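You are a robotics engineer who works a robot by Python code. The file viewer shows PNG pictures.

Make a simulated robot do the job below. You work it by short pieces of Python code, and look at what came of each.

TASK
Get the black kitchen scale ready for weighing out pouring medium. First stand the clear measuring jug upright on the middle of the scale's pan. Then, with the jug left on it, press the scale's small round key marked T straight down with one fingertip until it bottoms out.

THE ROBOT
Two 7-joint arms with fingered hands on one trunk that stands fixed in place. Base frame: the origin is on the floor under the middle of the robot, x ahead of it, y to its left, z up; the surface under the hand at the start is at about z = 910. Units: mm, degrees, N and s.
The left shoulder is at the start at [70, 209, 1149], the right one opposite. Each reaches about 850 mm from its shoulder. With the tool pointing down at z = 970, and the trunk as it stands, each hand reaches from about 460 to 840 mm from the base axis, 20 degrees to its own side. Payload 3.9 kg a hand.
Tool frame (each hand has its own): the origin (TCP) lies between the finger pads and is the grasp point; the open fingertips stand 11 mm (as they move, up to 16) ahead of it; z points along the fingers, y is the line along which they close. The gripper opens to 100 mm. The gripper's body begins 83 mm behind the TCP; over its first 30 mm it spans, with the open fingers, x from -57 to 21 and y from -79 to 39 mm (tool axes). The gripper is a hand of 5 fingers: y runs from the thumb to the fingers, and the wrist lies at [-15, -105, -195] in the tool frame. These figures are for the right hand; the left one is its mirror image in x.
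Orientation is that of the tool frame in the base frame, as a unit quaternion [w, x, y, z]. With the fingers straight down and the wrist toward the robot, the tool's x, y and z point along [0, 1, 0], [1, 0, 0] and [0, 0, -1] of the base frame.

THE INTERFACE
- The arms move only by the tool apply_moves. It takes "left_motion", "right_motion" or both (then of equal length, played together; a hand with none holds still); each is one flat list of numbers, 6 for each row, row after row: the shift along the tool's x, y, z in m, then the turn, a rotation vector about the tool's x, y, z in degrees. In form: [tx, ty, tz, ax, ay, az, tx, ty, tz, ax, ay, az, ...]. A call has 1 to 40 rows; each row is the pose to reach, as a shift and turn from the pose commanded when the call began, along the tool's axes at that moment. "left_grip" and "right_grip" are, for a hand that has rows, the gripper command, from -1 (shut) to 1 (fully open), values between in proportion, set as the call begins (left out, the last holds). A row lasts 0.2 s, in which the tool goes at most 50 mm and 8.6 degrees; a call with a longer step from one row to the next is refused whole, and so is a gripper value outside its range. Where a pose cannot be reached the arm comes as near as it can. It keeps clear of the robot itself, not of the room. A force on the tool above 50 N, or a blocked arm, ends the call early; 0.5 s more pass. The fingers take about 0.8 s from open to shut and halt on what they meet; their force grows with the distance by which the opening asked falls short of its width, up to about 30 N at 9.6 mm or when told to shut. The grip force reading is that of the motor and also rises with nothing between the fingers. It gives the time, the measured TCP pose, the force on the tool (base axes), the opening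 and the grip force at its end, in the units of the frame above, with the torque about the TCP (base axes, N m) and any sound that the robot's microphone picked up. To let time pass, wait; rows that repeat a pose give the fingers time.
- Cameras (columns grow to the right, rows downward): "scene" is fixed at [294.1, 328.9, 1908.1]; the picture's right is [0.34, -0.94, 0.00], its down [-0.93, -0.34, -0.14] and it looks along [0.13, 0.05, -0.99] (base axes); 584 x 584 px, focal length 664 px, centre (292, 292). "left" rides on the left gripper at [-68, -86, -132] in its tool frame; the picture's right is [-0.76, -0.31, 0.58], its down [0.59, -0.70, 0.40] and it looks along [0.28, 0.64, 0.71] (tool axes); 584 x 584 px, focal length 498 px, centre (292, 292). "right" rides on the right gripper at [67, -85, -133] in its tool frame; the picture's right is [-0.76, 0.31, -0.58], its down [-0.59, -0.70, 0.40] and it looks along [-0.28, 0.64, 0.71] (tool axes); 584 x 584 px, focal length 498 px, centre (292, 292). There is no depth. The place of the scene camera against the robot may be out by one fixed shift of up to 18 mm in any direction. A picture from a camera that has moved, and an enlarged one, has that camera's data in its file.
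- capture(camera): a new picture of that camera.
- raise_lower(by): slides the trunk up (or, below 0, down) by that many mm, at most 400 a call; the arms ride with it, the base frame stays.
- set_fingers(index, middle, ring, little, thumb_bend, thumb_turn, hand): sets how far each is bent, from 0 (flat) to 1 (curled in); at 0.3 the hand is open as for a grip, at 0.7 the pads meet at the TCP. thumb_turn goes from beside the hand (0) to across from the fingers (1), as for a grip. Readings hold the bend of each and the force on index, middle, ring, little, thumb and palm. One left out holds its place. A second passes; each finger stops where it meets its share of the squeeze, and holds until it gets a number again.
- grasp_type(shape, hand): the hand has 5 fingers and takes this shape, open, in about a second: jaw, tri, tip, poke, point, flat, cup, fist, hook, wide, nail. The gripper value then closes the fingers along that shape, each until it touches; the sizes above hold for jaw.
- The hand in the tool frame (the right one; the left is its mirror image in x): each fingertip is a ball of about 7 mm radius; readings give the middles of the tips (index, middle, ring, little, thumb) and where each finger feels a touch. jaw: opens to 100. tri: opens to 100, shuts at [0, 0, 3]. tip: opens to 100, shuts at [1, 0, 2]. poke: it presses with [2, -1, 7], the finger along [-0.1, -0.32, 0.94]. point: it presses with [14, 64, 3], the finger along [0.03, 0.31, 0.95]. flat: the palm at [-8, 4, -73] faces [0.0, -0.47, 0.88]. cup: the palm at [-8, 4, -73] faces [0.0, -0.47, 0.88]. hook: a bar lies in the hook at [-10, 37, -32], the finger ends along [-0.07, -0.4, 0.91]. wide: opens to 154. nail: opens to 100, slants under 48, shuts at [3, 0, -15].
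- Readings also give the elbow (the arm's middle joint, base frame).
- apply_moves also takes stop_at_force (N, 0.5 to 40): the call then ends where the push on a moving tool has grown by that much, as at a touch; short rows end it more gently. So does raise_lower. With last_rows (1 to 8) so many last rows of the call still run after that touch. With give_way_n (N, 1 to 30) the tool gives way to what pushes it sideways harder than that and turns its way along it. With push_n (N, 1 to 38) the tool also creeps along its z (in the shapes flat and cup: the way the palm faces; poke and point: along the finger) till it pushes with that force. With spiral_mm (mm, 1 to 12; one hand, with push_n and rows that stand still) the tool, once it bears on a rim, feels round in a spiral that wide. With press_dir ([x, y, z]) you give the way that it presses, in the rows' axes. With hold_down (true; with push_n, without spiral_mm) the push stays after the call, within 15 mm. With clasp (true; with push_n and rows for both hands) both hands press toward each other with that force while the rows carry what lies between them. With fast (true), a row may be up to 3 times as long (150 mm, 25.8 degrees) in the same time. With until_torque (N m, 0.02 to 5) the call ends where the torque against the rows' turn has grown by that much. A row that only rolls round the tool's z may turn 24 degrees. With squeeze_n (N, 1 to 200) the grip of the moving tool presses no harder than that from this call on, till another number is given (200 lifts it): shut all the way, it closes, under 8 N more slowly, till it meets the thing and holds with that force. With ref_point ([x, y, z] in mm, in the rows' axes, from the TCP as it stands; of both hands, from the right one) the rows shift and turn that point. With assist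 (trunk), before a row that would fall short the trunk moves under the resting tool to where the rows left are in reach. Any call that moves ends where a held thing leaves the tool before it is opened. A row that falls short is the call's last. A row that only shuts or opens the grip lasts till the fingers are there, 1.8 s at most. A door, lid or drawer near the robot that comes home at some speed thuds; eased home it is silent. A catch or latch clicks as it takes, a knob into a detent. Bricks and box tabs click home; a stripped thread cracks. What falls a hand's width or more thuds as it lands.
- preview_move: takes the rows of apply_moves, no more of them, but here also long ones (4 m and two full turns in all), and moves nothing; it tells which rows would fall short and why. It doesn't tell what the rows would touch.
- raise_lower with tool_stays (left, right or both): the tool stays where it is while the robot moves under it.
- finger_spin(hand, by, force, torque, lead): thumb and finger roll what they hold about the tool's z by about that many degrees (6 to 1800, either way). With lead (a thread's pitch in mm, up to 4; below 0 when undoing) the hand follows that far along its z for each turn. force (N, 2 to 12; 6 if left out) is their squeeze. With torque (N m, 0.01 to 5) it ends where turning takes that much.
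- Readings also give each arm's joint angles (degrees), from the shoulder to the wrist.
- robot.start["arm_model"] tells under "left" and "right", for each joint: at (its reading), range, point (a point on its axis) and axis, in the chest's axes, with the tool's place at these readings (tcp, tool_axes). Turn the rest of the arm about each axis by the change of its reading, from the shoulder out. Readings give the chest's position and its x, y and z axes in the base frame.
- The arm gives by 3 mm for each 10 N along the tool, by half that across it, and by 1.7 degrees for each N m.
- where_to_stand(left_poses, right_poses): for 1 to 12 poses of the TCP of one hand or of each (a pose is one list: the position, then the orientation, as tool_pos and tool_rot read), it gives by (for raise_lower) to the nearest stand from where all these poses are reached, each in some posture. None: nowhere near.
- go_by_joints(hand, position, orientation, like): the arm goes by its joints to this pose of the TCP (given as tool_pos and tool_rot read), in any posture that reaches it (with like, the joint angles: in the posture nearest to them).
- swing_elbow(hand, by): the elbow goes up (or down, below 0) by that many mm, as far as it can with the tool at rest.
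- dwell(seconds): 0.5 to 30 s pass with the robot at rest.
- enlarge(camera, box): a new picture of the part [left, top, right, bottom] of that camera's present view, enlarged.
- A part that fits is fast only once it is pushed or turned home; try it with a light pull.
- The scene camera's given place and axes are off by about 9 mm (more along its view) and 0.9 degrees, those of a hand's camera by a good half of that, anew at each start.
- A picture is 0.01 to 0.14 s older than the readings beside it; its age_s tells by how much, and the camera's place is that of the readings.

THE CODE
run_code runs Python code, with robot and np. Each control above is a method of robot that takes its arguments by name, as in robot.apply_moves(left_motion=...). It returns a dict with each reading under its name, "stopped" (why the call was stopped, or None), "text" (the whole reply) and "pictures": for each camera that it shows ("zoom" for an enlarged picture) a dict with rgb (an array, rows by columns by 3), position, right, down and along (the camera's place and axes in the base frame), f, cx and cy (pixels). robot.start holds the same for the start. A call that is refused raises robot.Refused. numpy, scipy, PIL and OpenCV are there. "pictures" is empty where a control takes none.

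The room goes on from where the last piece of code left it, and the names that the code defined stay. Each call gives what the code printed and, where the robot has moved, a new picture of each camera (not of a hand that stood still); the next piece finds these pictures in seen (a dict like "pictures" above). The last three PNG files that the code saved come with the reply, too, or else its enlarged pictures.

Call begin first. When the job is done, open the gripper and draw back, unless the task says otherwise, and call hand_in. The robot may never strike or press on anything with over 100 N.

Request:
begin()

```text
The code runs in /workdir/runs/start0.
time_s: 0.0
left_tool_pos: [423.0, 537.4, 1110.7]
left_tool_rot: [0.0, 0.707, 0.707, 0.0]
left_ft_force: [0.9, -0.8, -0.5]
left_wrist_torque: [0.01, 0.0, 0.02]
left_finger_gap: 99.9
left_gripper_force: 0.0
left_shape: jaw
left_bend: [0.3, 0.3, 0.3, 0.3, 0.3, 0.98]
left_finger forces: [0.0, 0.1, 0.0, 0.0, 0.0, 0.0]
left_fingertips: [[-5.0, 54.5, 0.0], [10.9, 56.9, 4.0], [28.5, 58.0, -0.3], [43.1, 53.5, -20.8], [0.2, -57.7, 3.5]]
left_joint angles: [153.2, 2.1, -65.7, 99.2, -135.6, 74.6, 69.5]
left_elbow: [210.7, 245.8, 1396.8]
right_tool_pos: [417.0, 120.3, 1203.6]
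right_tool_rot: [0.0, 0.449, 0.894, 0.0]
right_ft_force: [0.5, -0.5, 0.0]
right_wrist_torque: [0.01, -0.01, -0.01]
right_finger_gap: 100.0
right_gripper_force: 0.1
right_shape: jaw
right_bend: [0.3, 0.3, 0.3, 0.3, 0.3, 0.98]
right_finger forces: [0.1, 0.1, 0.0, 0.1, 0.0, 0.0]
right_fingertips: [[6.1, 54.8, 0.0], [-11.6, 56.9, 4.0], [-28.0, 56.0, -0.4], [-43.1, 51.9, -20.9], [0.1, -57.5, 2.9]]
right_joint angles: [120.1, 19.3, 102.6, 100.6, 64.7, 97.7, -159.0]
right_elbow: [307.9, -275.8, 1296.3]
trunk travel left (down, up): [-790.0, 50.0]
chest position: [1.0, 0.7, 1149.4]
chest axes: [[1.0, 0.0, 0.0], [0.0, 1.0, 0.0], [0.0, 0.0, 1.0]]
at 0 s; pictures: scene, right, left
```

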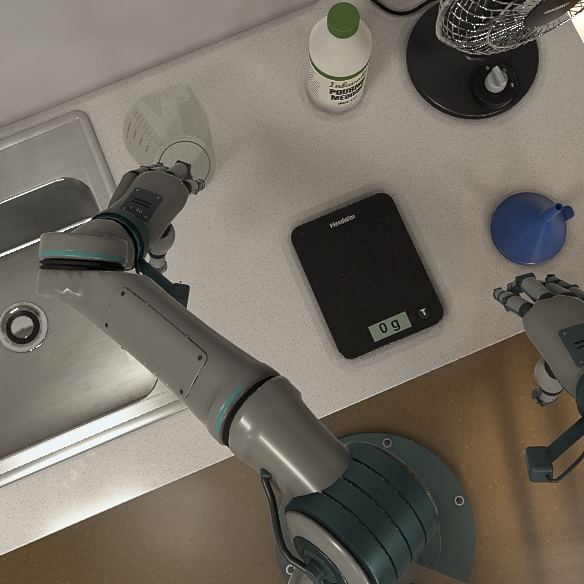

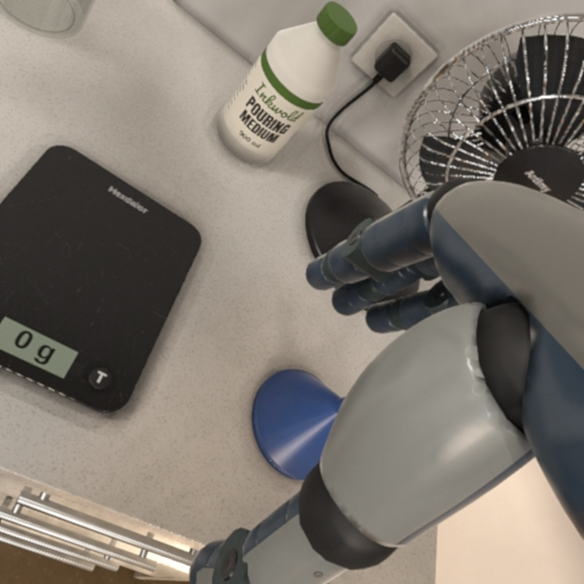

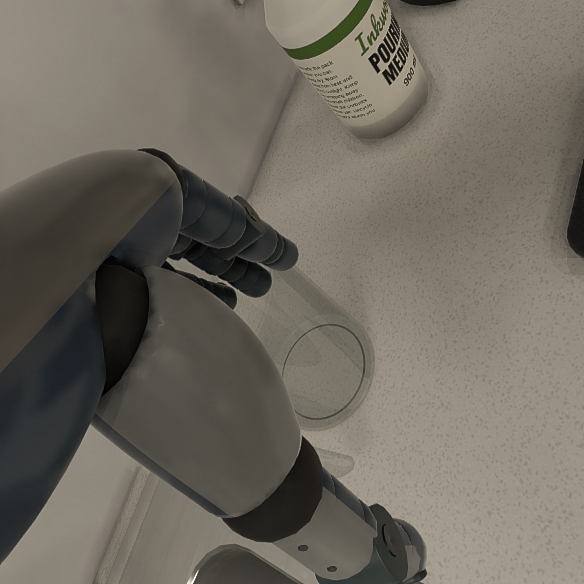

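```python
import numpy as np
from PIL import Image
print(robot.start.keys())
for k,v in robot.start['pictures'].items():
    print(k,{a:b for a,b in v.items() if a!='rgb'})
print(robot.start['arm_model'])
r=robot.enlarge(camera='scene',box=[100,70,246,216]); Z1=r['pictures']['zoom']; print({a:b for a,b in Z1.items() if a!='rgb'})
r=robot.enlarge(camera='scene',box=[270,180,465,375]); Z2=r['pictures']['zoom']
r=robot.enlarge(camera='left',box=[200,250,450,500]); Z3=r['pictures']['zoom']
```

```text
dict_keys(['stopped', 'text', 'time_s', 'left_tool_pos', 'left_tool_rot', 'left_ft_force', 'left_wrist_torque', 'left_finger_gap', 'left_gripper_force', 'left_shape', 'left_bend', 'left_finger forces', 'left_fingertips', 'left_joint angles', 'left_elbow', 'right_tool_pos', 'right_tool_rot', 'right_ft_force', 'right_wrist_torque', 'right_finger_gap', 'right_gripper_force', 'right_shape', 'right_bend', 'right_finger forces', 'right_fingertips', 'right_joint angles', 'right_elbow', 'trunk travel left (down, up)', 'chest position', 'chest axes', 'pictures', 'arm_model'])
scene {'position': array([ 294.1,  328.9, 1908.1]), 'right': array([ 0.3395, -0.9406,  0.    ]), 'down': array([-0.9309, -0.336 , -0.1433]), 'along': array([ 0.1348,  0.0487, -0.9897]), 'f': 663.6, 'cx': 292.0, 'cy': 292.0, 'age_s': 0.123}
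right {'position': array([ 307.8,  120.4, 1336.1]), 'right': array([ 0.6984, -0.4237,  0.5769]), 'down': array([-0.2118, -0.8922, -0.3989]), 'along': array([ 0.6837,  0.1564, -0.7128]), 'f': 498.3, 'cx': 292.0, 'cy': 292.0, 'age_s': 0.108}
left {'position': array([ 337.3,  469.5, 1240.5]), 'right': array([-0.3063, -0.7574, -0.5766]), 'down': array([-0.7043,  0.5879, -0.398 ]), 'along': array([ 0.6404,  0.2842, -0.7135]), 'f': 498.3, 'cx': 292.0, 'cy': 292.0, 'age_s': 0.108}
{'left': {'at': [153.16, 2.09, -65.74, 99.22, -135.55, 74.61, 69.49], 'range': [[-66.0, 170.0], [-23.0, 147.0], [-147.0, 147.0], [2.0, 144.0], [-164.0, 164.0], [-164.0, 164.0], [-172.0, 172.0]], 'point': [[70.0, 139.5, 0.0], [70.0, 208.7, 0.0], [109.0, 211.9, 77.1], [210.4, 246.3, 250.5], [254.9, 348.0, 237.3], [317.9, 552.6, 156.0], [351.0, 552.6, 112.0]], 'axis': [[0.0, -1.0, 0.0], [-0.8923, 0.0, 0.4515], [-0.4512, -0.0364, -0.8917], [-0.8202, 0.4106, 0.3982], [-0.2748, -0.8934, 0.3553], [-0.9487, -0.3034, -0.0889], [-0.602, -0.0001, 0.7985]], 'slides': [False, False, False, False, False, False, False], 'tcp': [423.1, 537.7, -39.0], 'tool_axes': [[0.0001, 1.0, 0.0001], [1.0, -0.0001, 0.0002], [0.0002, 0.0001, -1.0]]}, 'right': {'at': [120.06, 19.29, 102.62, 100.64, 64.66, 97.71, -159.02], 'range': [[-66.0, 170.0], [-23.0, 147.0], [-147.0, 147.0], [2.0, 144.0], [-164.0, 164.0], [-164.0, 164.0], [-172.0, 172.0]], 'point': [[70.0, -139.5, 0.0], [70.0, -208.8, 0.0], [140.6, -237.3, 40.9], [310.4, -276.6, 146.6], [336.9, -177.0, 190.1], [340.5, 44.3, 249.0], [367.0, 64.1, 205.0]], 'axis': [[0.0, -1.0, 0.0], [0.5009, 0.0, -0.8655], [0.8169, -0.3303, 0.4727], [-0.5512, -0.2063, 0.8085], [0.0158, 0.9662, 0.2573], [-0.4406, 0.6807, -0.5852], [0.4818, 0.3597, -0.7991]], 'slides': [False, False, False, False,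 False, False, False], 'tcp': [415.7, 119.2, 54.0], 'tool_axes': [[-0.5972, 0.8021, 0.001], [0.8021, 0.5972, -0.0007], [-0.0012, 0.0004, -1.0]]}}
{'position': array([ 294.1,  328.9, 1908.1]), 'right': array([ 0.3395, -0.9406,  0.    ]), 'down': array([-0.9309, -0.336 , -0.1433]), 'along': array([ 0.1348,  0.0487, -0.9897]), 'f': 2654.3, 'cx': 768.0, 'cy': 888.0, 'age_s': 0.123}
at 0 s; pictures: 002_zoom.png, 003_zoom.png, 004_zoom.png
```

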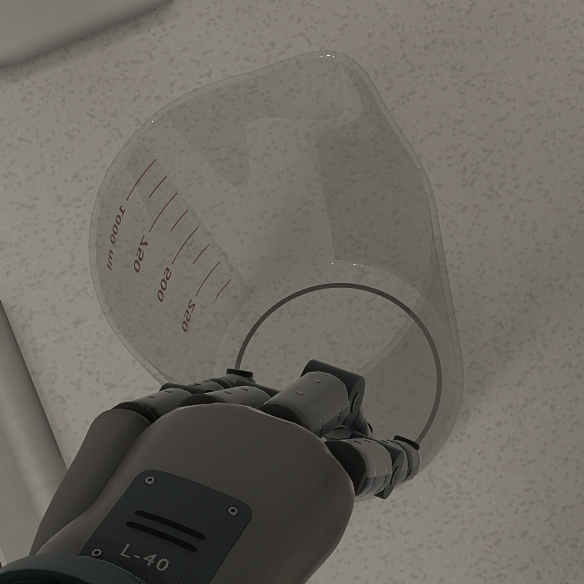

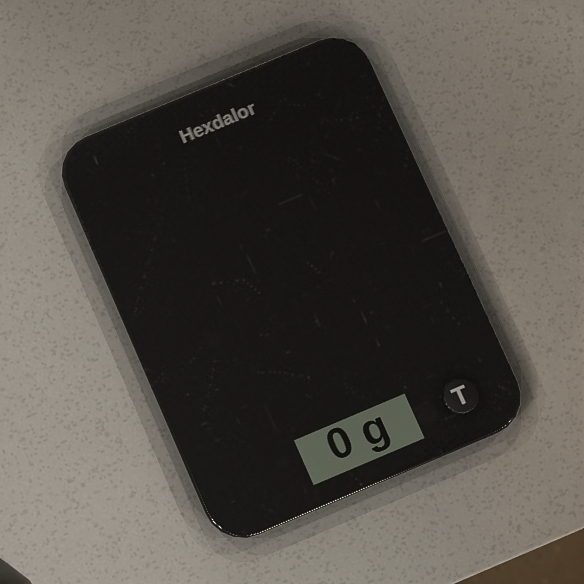

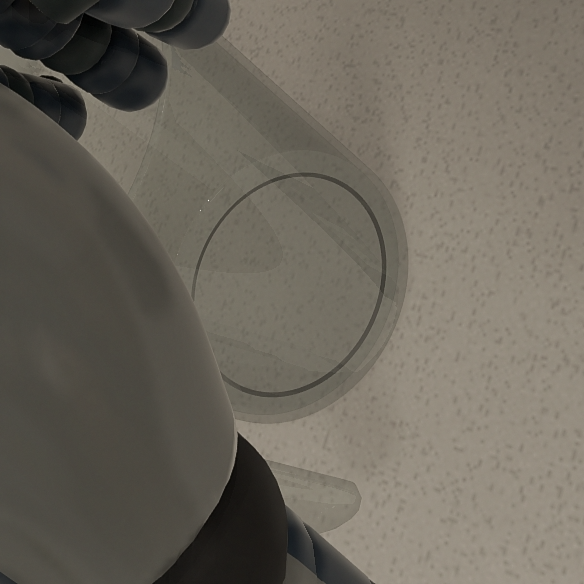

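```python
from scipy.spatial.transform import Rotation as Rot
def ray(c,u,v):
    d=np.array(c['along'])+np.array(c['right'])*(u-c['cx'])/c['f']+np.array(c['down'])*(v-c['cy'])/c['f']
    return np.array(c['position'],float),d/np.linalg.norm(d)
def onz(c,u,v,z):
    p,d=ray(c,u,v); return p+d*(z-p[2])/d[2]
def proj(c,P):
    q=np.array(P,float)-c['position']; z=q@c['along']
    return np.array([c['cx']+c['f']*(q@c['right'])/z,c['cy']+c['f']*(q@c['down'])/z])
def tri(obs):
    A=np.zeros((3,3));b=np.zeros(3)
    for c,u,v in obs:
        p,d=ray(c,u,v);M=np.eye(3)-np.outer(d,d);A+=M;b+=M@p
    X=np.linalg.solve(A,b)
    return X,[np.linalg.norm(np.cross(X-ray(c,u,v)[0],ray(c,u,v)[1])) for c,u,v in obs]
np.set_printoptions(precision=1,suppress=True)
S0=robot.start['pictures']['scene'];R0=robot.start['pictures']['right'];L0=robot.start['pictures']['left']
print('T',tri([(Z2,460,396),(R0,100,378)]))
print('disp',tri([(Z2,424,437),(R0,63,378)]),tri([(Z2,406,394),(R0,78,352)]))
for p in [(55,155),(350,25),(532,422),(225,549),(460,396)]:
    print(p,onz(Z2,*p,930))
print('jug base',tri([(Z1,338,384),(Z3,289,285)]), onz(Z1,338,384,915), onz(Z3,289,285,915))
for p in [(339,285),(441,384),(236,384)]: print(onz(Z1,*p,915))
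for p in [(305,174),(385,265),(272,396),(193,295),(408,260),(270,423)]: print(onz(Z3,*p,915))
for z in [1020,1040,1060,1080]:
    print(z,[onz(Z1,*p,z) for p in [(330,52),(90,250),(438,230),(152,122)]])
print('bottle',onz(S0,338,88,910),'funnel',onz(S0,528,228,910),'fan',onz(S0,472,60,910))
print('edge',onz(S0,0,556,910),onz(S0,525,333,910))
```

```text
T (array([461.9, 185.4, 933.8]), [np.float64(2.8844958222849253), np.float64(2.8844958222847255)])
disp (array([436.6, 195.3, 932.1]), [np.float64(3.0657940722706942), np.float64(3.0657940722706747)]) (array([453.2, 210.9, 935.2]), [np.float64(3.1922652459262064), np.float64(3.1922652459262766)])
(55, 155) [511.9 413.4 930. ]
(350, 25) [626.5 295.2 930. ]
(532, 422) [464.8 145.7 930. ]
(225, 549) [354.4 267.9 930. ]
(460, 396) [465.  183.2 930. ]
jug base (array([570.6, 618. , 867.5]), [np.float64(2.8489464460714116), np.float64(2.848946446071366)]) [558.8 602.2 915. ] [540.3 601.6 915. ]
[596.5 616.4 915. ]
[572.4 564.5 915. ]
[545.4 639.5 915. ]
[574.2 579.1 915. ]
[525.7 567.7 915. ]
[509.  622.9 915. ]
[560.1 637.7 915. ]
[522.4 560.  915. ]
[501.3 627.1 915. ]
1020 [array([ 643.8,  620.1, 1020. ]), array([ 546.8,  672.6, 1020. ]), array([ 595.1,  560.6, 1020. ]), array([ 598.1,  669.7, 1020. ])]
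1040 [array([ 636. ,  613.6, 1040. ]), array([ 541.1,  664.9, 1040. ]), array([ 588.3,  555.4, 1040. ]), array([ 591.3,  662.1, 1040. ])]
1060 [array([ 628.1,  607. , 1060. ]), array([ 535.4,  657.2, 1060. ]), array([ 581.5,  550.2, 1060. ]), array([ 584.4,  654.4, 1060. ])]
1080 [array([ 620.2,  600.4, 1080. ]), array([ 529.8,  649.4, 1080. ]), array([ 574.7,  544.9, 1080. ]), array([ 577.6,  646.7, 1080. ])]
bottle [763.3 420.5 910. ] funnel [647.3  69.7 910. ] fan [880.8 234.4 910. ]
edge [-73.  642.5 910. ] [490.5  26.7 910. ]
at 0 s; pictures: none, as the robot has not moved
```

```python
ST=dict(robot.start)
def upd(r):
    global ST
    for k,v in r.items():
        if k not in('pictures',): ST[k]=v
    return r
def q2R(q): return Rot.from_quat([q[1],q[2],q[3],q[0]]).as_matrix()
def R2q(R):
    x,y,z,w=Rot.from_matrix(R).as_quat(); return [float(w),float(x),float(y),float(z)]
def pose(h): return np.array(ST[h+'_tool_pos'],float),q2R(ST[h+'_tool_rot'])
def rows_to(h,P,R=None,step=30,astep=6,hold=0,frm=None):
    p0,R0_=pose(h) if frm is None else frm
    if R is None: R=R0_
    d=R0_.T@(np.array(P,float)-p0); rv=Rot.from_matrix(R0_.T@R).as_rotvec(degrees=True)
    n=int(max(1,np.ceil(np.linalg.norm(d)/step),np.ceil(np.linalg.norm(rv)/astep)))
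    rows=[list(d*i/n/1000)+list(rv*i/n) for i in range(1,n+1)]
    rows+= [rows[-1]]*hold
    return [float(x) for r in rows for x in r]
def show(h,r=None):
    s=ST
    print(h,'t',s['time_s'],'pos',s[h+'_tool_pos'],'rot',s[h+'_tool_rot'],'F',s[h+'_ft_force'],'T',s[h+'_wrist_torque'],'gap',s[h+'_finger_gap'],'gf',s[h+'_gripper_force'],'ff',s[h+'_finger forces'],'stopped',s['stopped'])
    print('   joints',s[h+'_joint angles'],'elbow',s[h+'_elbow'],'chest',s['chest position'])
def move(h,P,R=None,step=30,astep=6,hold=0,**kw):
    r=upd(robot.apply_moves(**{h+'_motion':rows_to(h,P,R,step,astep,hold)},**kw)); show(h); return r
def prev(h,P,R=None,step=30,astep=6):
    r=robot.preview_move(**{h+'_motion':rows_to(h,P,R,step,astep)}); print(r['text']); return r
prev('left',[350,600,1200])
r=move('left',[423,537,1180])
r=move('left',[350,600,1200])
print(r['text'])
```

```text
every row is in reach
left fingertips at the last pose, as now bent (base frame): [[405.0, 594.0, 1199.0], [407.0, 611.0, 1195.0], [408.0, 628.0, 1199.0], [404.0, 643.0, 1220.0], [292.0, 600.0, 1196.0]]
left t 1.2 pos [422.8, 538.0, 1179.0] rot [0.0, 0.707, 0.707, 0.0] F [0.1, -0.5, 0.4] T [-0.01, 0.0, 0.01] gap 99.9 gf 0.0 ff [0.0, 0.0, 0.0, 0.0, 0.0, 0.0] stopped None
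   joints [150.7, -1.4, -73.3, 91.4, -140.4, 89.0, 70.6] elbow [219.7, 230.9, 1397.2] chest [0.9, 0.7, 1149.1]
left t 2.6 pos [351.1, 600.7, 1200.0] rot [0.0, 0.707, 0.707, 0.0] F [-0.1, 0.0, -0.2] T [-0.01, 0.0, -0.01] gap 99.9 gf 0.0 ff [0.1, 0.1, 0.0, 0.0, 0.1, 0.0] stopped None
   joints [149.1, 8.1, -86.2, 83.5, -145.1, 103.8, 57.4] elbow [217.6, 278.1, 1388.0] chest [1.2, 0.6, 1149.1]
time_s: 2.6
left_tool_pos: [351.1, 600.7, 1200.0]
left_tool_rot: [0.0, 0.707, 0.707, 0.0]
left_ft_force: [-0.1, 0.0, -0.2]
left_wrist_torque: [-0.01, 0.0, -0.01]
left_finger_gap: 99.9
left_gripper_force: 0.0
left_shape: jaw
left_bend: [0.3, 0.3, 0.3, 0.3, 0.3, 0.98]
left_finger forces: [0.1, 0.1, 0.0, 0.0, 0.1, 0.0]
left_fingertips: [[-5.0, 54.5, 0.0], [10.9, 56.9, 4.0], [28.5, 58.0, -0.3], [43.1, 53.5, -20.8], [0.2, -57.7, 3.5]]
left_joint angles: [149.1, 8.1, -86.2, 83.5, -145.1, 103.8, 57.4]
left_elbow: [217.6, 278.1, 1388.0]
right_tool_pos: [417.2, 120.1, 1203.5]
right_tool_rot: [0.0, 0.449, 0.894, 0.0]
right_ft_force: [-0.3, 0.0, 0.0]
right_wrist_torque: [0.02, -0.01, -0.01]
right_finger_gap: 100.0
right_gripper_force: 0.1
right_shape: jaw
right_bend: [0.3, 0.3, 0.3, 0.3, 0.3, 0.98]
right_finger forces: [0.0, 0.0, 0.0, 0.0, 0.1, 0.0]
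right_fingertips: [[6.1, 54.8, 0.0], [-11.6, 56.9, 4.0], [-28.0, 56.0, -0.4], [-43.1, 51.9, -20.9], [0.1, -57.5, 2.9]]
right_joint angles: [120.1, 19.3, 102.6, 100.6, 64.7, 97.7, -159.0]
right_elbow: [307.2, -276.6, 1297.6]
left joints allow a turn about the tool's z of: [30.0, -140.0]
trunk travel left (down, up): [-790.0, 50.0]
chest position: [1.2, 0.6, 1149.1]
chest axes: [[1.0, 0.0, -0.0002], [0.0, 1.0, 0.0001], [0.0002, -0.0001, 1.0]]
at 3 s; pictures: scene, left
```

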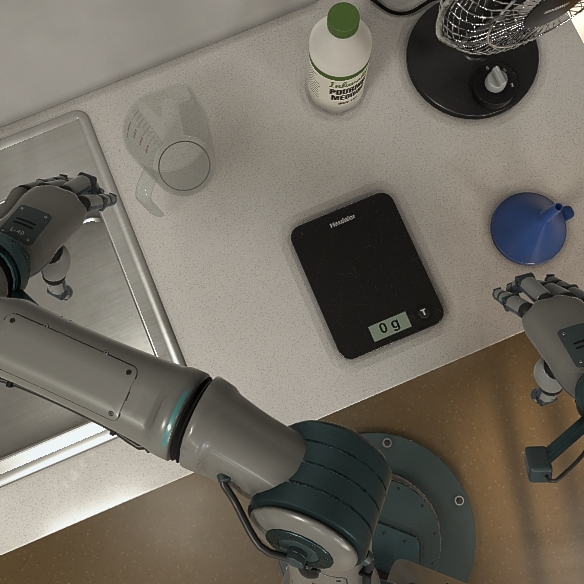

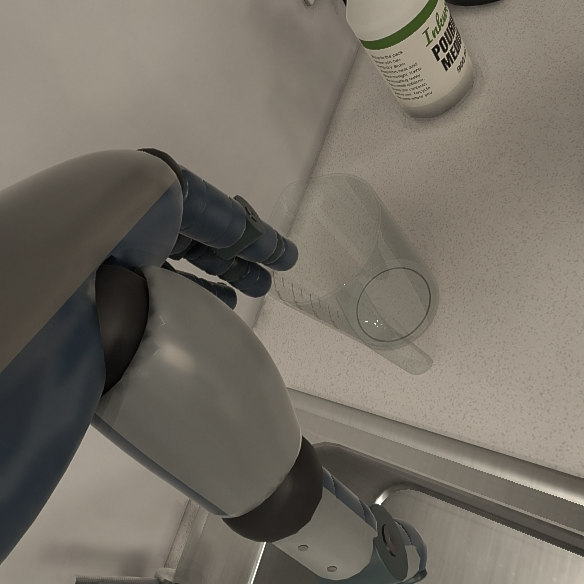

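```python
S1=seen['scene'];L1=seen['left']
Z4=robot.enlarge(camera='scene',box=[95,75,245,225])['pictures']['zoom']
Z5=robot.enlarge(camera='left',box=[245,160,475,390])['pictures']['zoom']
def enh(Z,name,s=1.7):
    a=Z['rgb'].astype(float); g=a.mean(2); lo,hi=np.percentile(g,[1,99.5])
    b=np.clip((a-lo)/(hi-lo),0,1)*255
    im=Image.fromarray(b.astype(np.uint8)); im=im.resize((int(im.width*s),int(im.height*s)),Image.BICUBIC); im.save(name)
enh(Z4,'a.png',2);enh(Z5,'b.png',2)
```

```text
at 3 s; pictures: a.png, b.png
```

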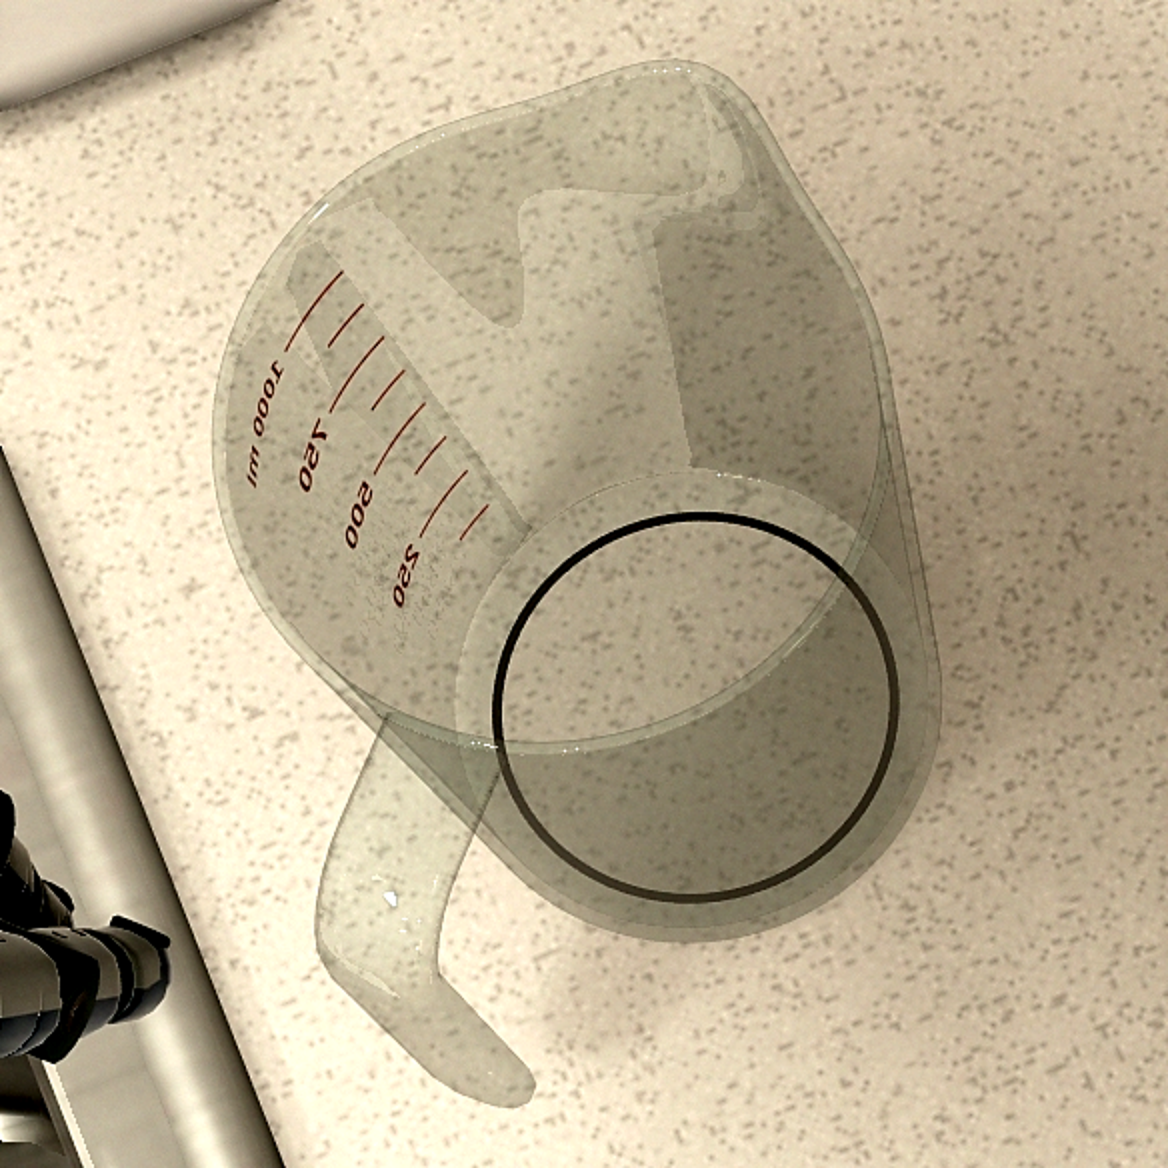

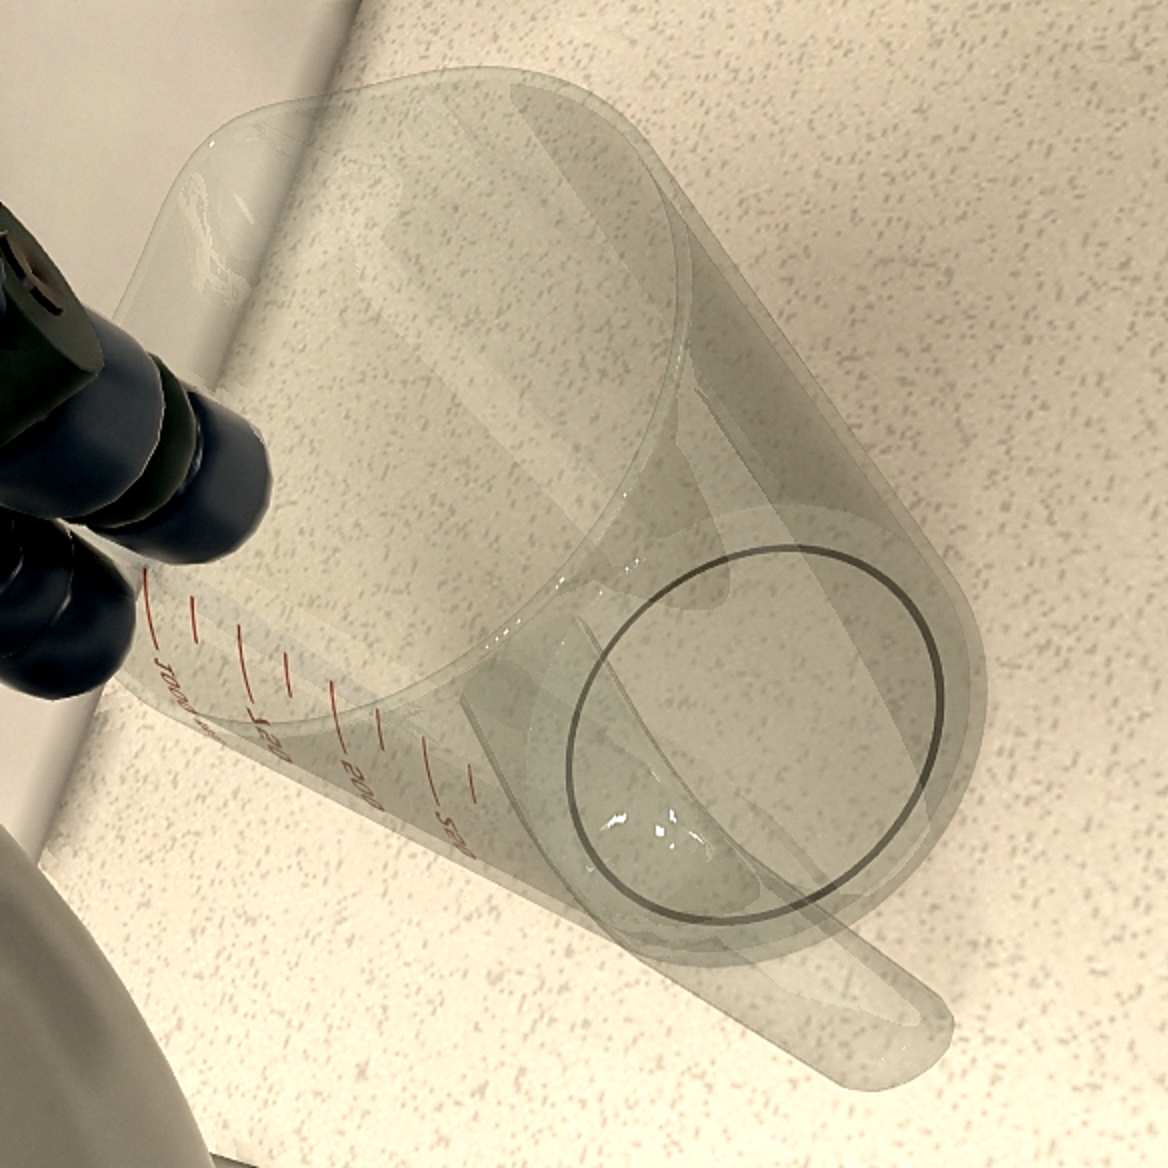

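```python
from scipy.optimize import least_squares
def circ_fit(c,pts,z):
    P=np.array([onz(c,u,v,z)[:2] for u,v in pts])
    f=lambda x:np.linalg.norm(P-x[:2],axis=1)-x[2]
    s=least_squares(f,[*P.mean(0),50]); return s.x,np.abs(s.fun).max()
h=lambda L:[(u/2,v/2) for u,v in L]
ring4=h([(700,516),(895,700),(690,899),(497,710),(560,570),(842,573),(835,843),(555,845)])
ring5=h([(790,548),(940,700),(720,921),(570,775),(640,610),(900,600),(880,845),(610,880)])
ring3=[(305,174),(385,265),(272,396),(193,295),(240,200),(360,200),(350,353)]
for z in [900,905,910,915,920]:
    print(z,'scene',circ_fit(Z4,ring4,z),'L1',circ_fit(Z5,ring5,z),'L0',circ_fit(Z3,ring3,z))
rim4=h([(212,440),(240,320),(320,203),(240,570),(330,680),(450,742),(560,755),(700,718),(820,620),(880,500),(888,400)])
rim5=h([(480,66),(600,97),(670,180),(692,280),(680,380),(630,500),(560,590),(470,665),(370,712),(260,730)])
for z in [1030,1040,1050,1060,1070,1080]:
    print(z,'scene',circ_fit(Z4,rim4,z),'L1',circ_fit(Z5,rim5,z))
base4=h([(941,700),(690,942),(870,870),(560,900)])
base5=h([(987,690),(930,865),(720,966),(960,595),(830,940)])
print(circ_fit(Z4,base4,912),circ_fit(Z5,base5,912))
print('hand end',tri([(Z4,510/2,1095/2),(Z5,915/2,1060/2)]))
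print('hand elbow',tri([(Z4,385/2,900/2),(Z5,660/2,830/2)]))
print('spout',tri([(Z4,690/2,62/2),(Z5,210/2,140/2)]))
```

```text
900 scene (array([563.2, 606.6,  40.4]), np.float64(0.15678866864931962)) L1 (array([554.8, 608.2,  40.8]), np.float64(0.5819922010380054)) L0 (array([552.6, 609.1,  40.8]), np.float64(0.5289562339495788))
905 scene (array([561.9, 605.2,  40.2]), np.float64(0.15601102412610146)) L1 (array([551.4, 607.3,  40.4]), np.float64(0.5752342796144276)) L0 (array([549.4, 607. ,  40.2]), np.float64(0.5211888882460158))
910 scene (array([560.6, 603.9,  40. ]), np.float64(0.15523337978871865)) L1 (array([548. , 606.4,  39.9]), np.float64(0.5684763583508143)) L0 (array([546.3, 605. ,  39.6]), np.float64(0.513421542655145))
915 scene (array([559.2, 602.5,  39.8]), np.float64(0.15445573534866242)) L1 (array([544.6, 605.5,  39.4]), np.float64(0.5617184369279968)) L0 (array([543.1, 602.9,  39. ]), np.float64(0.5056541970354473))
920 scene (array([557.9, 601.1,  39.6]), np.float64(0.1536780909029858)) L1 (array([541.3, 604.7,  38.9]), np.float64(0.5549605154567558)) L0 (array([540. , 600.9,  38.4]), np.float64(0.4978868516212529))
1030 scene (array([567.5, 613.6,  60.1]), np.float64(0.35220947004192027)) L1 (array([570.6, 612.1,  63.8]), np.float64(0.5502641300764068))
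1040 scene (array([564.4, 610.4,  59.4]), np.float64(0.34819842941534773)) L1 (array([560.4, 609.4,  61.7]), np.float64(0.5319586037701853))
1050 scene (array([561.3, 607.1,  58.7]), np.float64(0.3441873889134328)) L1 (array([550.3, 606.8,  59.5]), np.float64(0.5136530775625161))
1060 scene (array([558.2, 603.9,  58.1]), np.float64(0.34017634838028954)) L1 (array([540.1, 604.1,  57.4]), np.float64(0.4953475511323333))
1070 scene (array([555.1, 600.6,  57.4]), np.float64(0.3361653078114273)) L1 (array([529.9, 601.4,  55.3]), np.float64(0.4770420247228131))
1080 scene (array([552. , 597.4,  56.7]), np.float64(0.33215426728342123)) L1 (array([519.7, 598.8,  53.2]), np.float64(0.45873649838132025))
(array([559.8, 602.2,  48. ]), np.float64(0.12364694953767241)) (array([544.4, 605. ,  47.5]), np.float64(0.44610566317910383))
hand end (array([475.5, 613.2, 897.6]), [np.float64(0.039501581043950455), np.float64(0.03950158104407094)])
hand elbow (array([ 481.8,  613.9, 1002. ]), [np.float64(4.313095225355026), np.float64(4.313095225354903)])
spout (array([ 637.1,  612.4, 1038.5]), [np.float64(0.23565488465017848), np.float64(0.23565488465029455)])
at 3 s; pictures: none, as the robot has not moved
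```

```python
RA=robot.capture(camera='right')['pictures']['right']
ZA=robot.enlarge(camera='right',box=[0,130,292,422])['pictures']['zoom']
def Rdown(a):
    a=np.radians(a); y=np.array([np.cos(a),np.sin(a),0]); z=np.array([0,0,-1.]); return np.column_stack([np.cross(y,z),y,z])
prev('right',[400,130,1130],Rdown(75))
prev('right',[420,170,1150],Rdown(60))
def gam(Z,name,s=2,g=0.5):
    a=(Z['rgb']/255.)**g*255
    im=Image.fromarray(a.astype(np.uint8)); im=im.resize((int(im.width*s),int(im.height*s)),Image.BICUBIC); im.save(name)
gam(ZA,'a.png');gam(Z2,'b.png')
```

```text
right hand would fall short: row 5, 6, 7 (row 5: joint 7 at its end (1 is at the shoulder); short by 13.0 mm and 6.0 degrees; another posture of the arm reaches the last pose; with assist the robot looks for a place from which the rows are in reach)
right fingertips at the last pose, as now bent (base frame): [[407.0, 184.0, 1129.0], [424.0, 181.0, 1125.0], [440.0, 177.0, 1129.0], [454.0, 169.0, 1150.0], [383.0, 73.0, 1126.0]]
every row is in reach
right fingertips at the last pose, as now bent (base frame): [[441.0, 220.0, 1149.0], [456.0, 213.0, 1145.0], [471.0, 205.0, 1149.0], [482.0, 194.0, 1170.0], [389.0, 119.0, 1146.0]]
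at 3 s; pictures: scene, a.png, b.png
```

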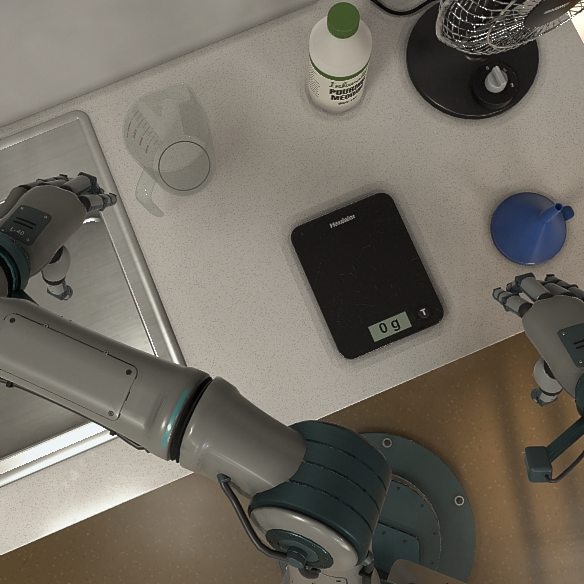

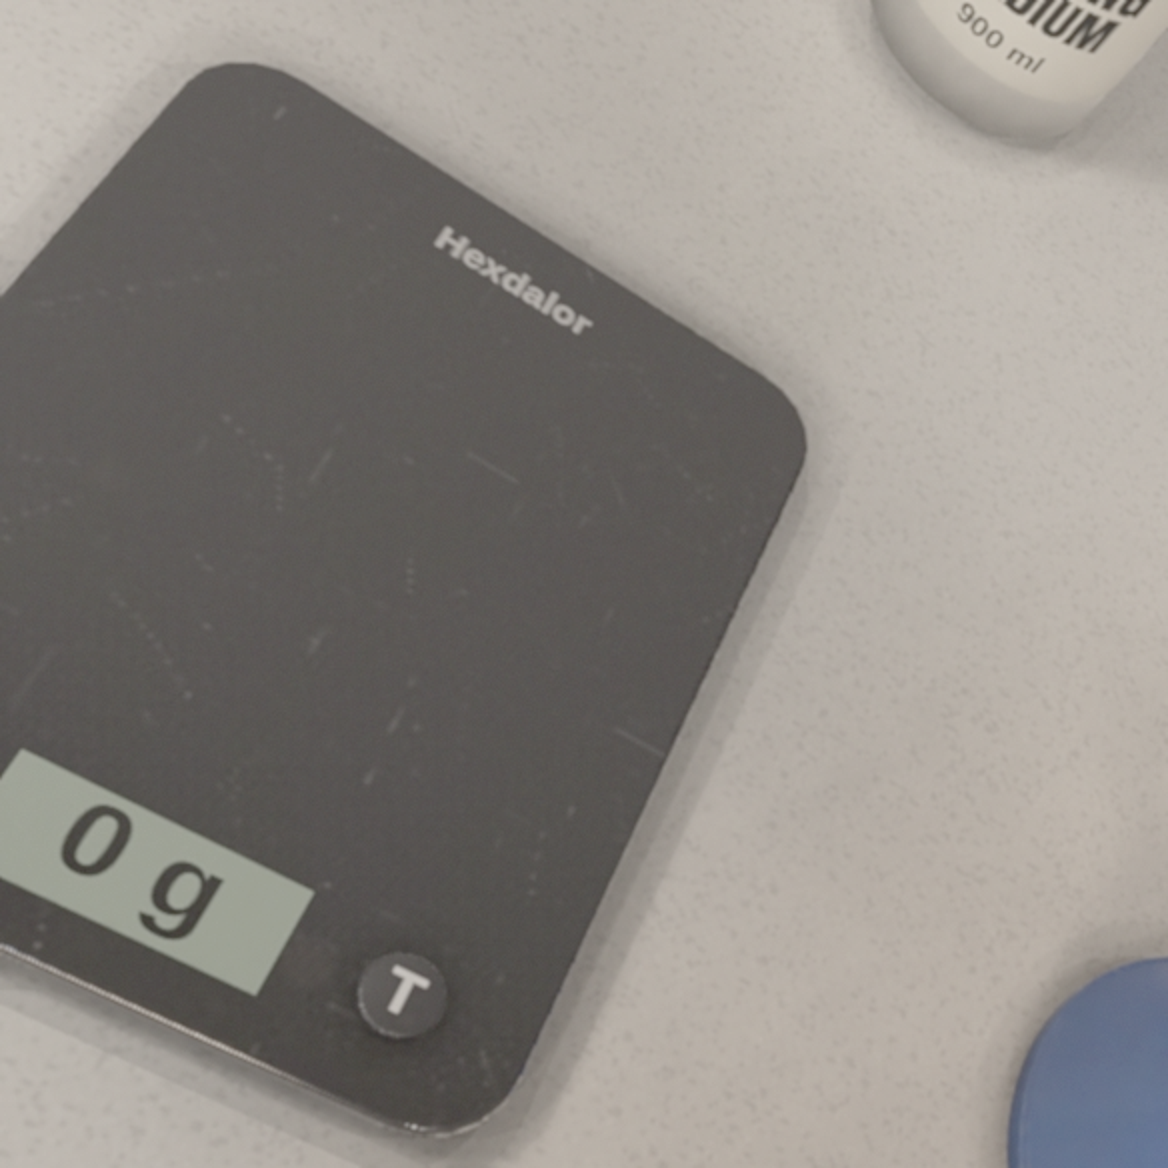

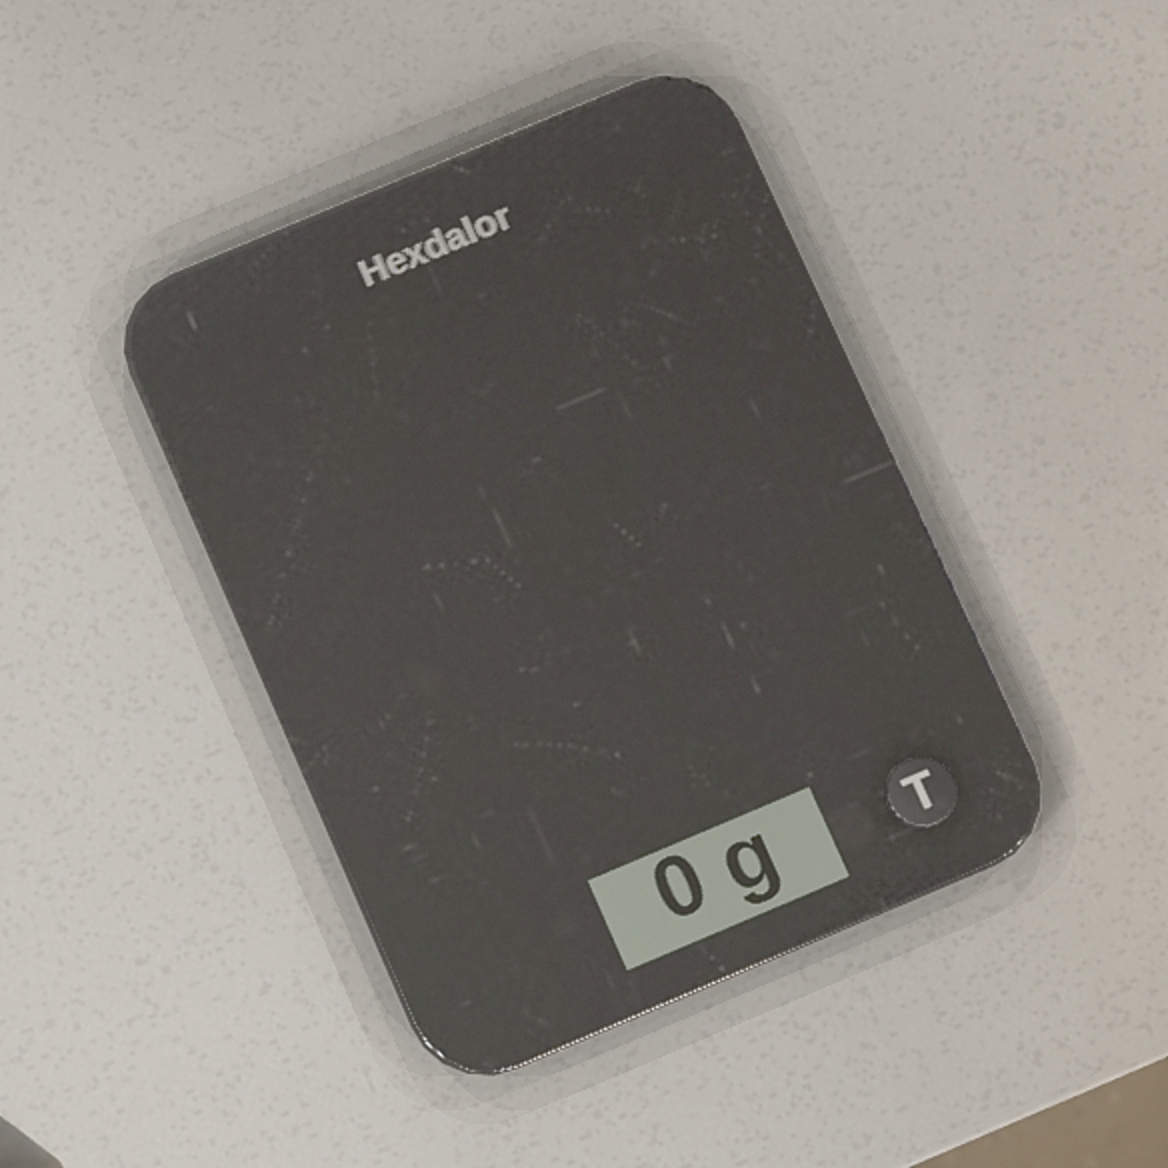

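```python
prev('right',[470,150,1080],Rdown(50))
r=move('right',[470,150,1080],Rdown(50),hold=2)
RB=r['pictures']['right']; print({a:b for a,b in RB.items() if a!='rgb'})
```

```text
every row is in reach
right fingertips at the last pose, as now bent (base frame): [[499.0, 195.0, 1079.0], [513.0, 186.0, 1075.0], [526.0, 175.0, 1079.0], [535.0, 162.0, 1100.0], [431.0, 105.0, 1076.0]]
right t 4.1 pos [467.8, 148.9, 1078.4] rot [0.001, 0.343, 0.94, 0.001] F [0.0, 0.3, 0.2] T [-0.01, -0.02, -0.02] gap 100.0 gf 0.0 ff [0.0, 0.0, 0.0, 0.0, 0.1, 0.1] stopped None
   joints [104.4, 17.8, 95.7, 99.2, 61.8, 78.9, -166.1] elbow [342.1, -267.0, 1220.1] chest [0.6, 0.7, 1149.2]
Traceback (most recent call last):
  File "code7", line 4, in <module>
    RB=r['pictures']['right']; print({a:b for a,b in RB.items() if a!='rgb'})
       ~~~~~~~~~~~~~^^^^^^^^^
KeyError: 'right'
at 4 s; pictures: scene, right
```

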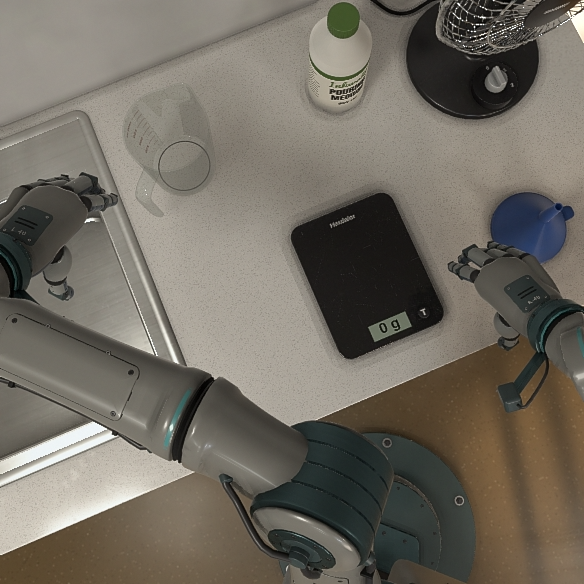

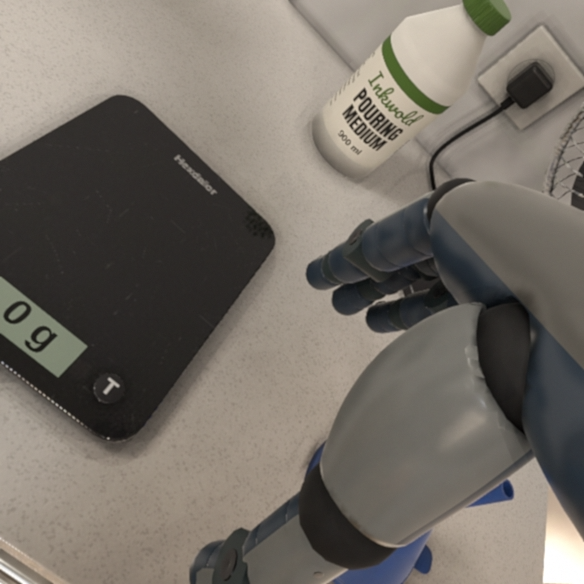

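```python
RB=seen['right']
ZB=robot.enlarge(camera='right',box=[0,270,180,450])['pictures']['zoom']
gam(ZB,'a.png')
prev('right',[400,180,1080],Rdown(30))
r=move('right',[400,180,1080],Rdown(30),hold=3)
RC=robot.capture(camera='right')['pictures']['right']
gam(RC,'b.png')
```

```text
every row is in reach
right fingertips at the last pose, as now bent (base frame): [[445.0, 213.0, 1081.0], [455.0, 199.0, 1077.0], [464.0, 185.0, 1081.0], [468.0, 170.0, 1102.0], [350.0, 151.0, 1078.0]]
right t 5.5 pos [401.9, 179.9, 1081.8] rot [-0.001, 0.501, 0.866, -0.002] F [0.1, -0.2, -0.2] T [0.03, 0.01, -0.01] gap 100.0 gf 0.0 ff [0.0, 0.0, 0.1, 0.0, 0.0, 0.1] stopped None
   joints [112.2, 8.6, 93.9, 105.6, 50.7, 92.8, -136.1] elbow [337.0, -225.1, 1261.3] chest [1.2, 0.6, 1149.6]
at 6 s; pictures: scene, right, a.png, b.png
```

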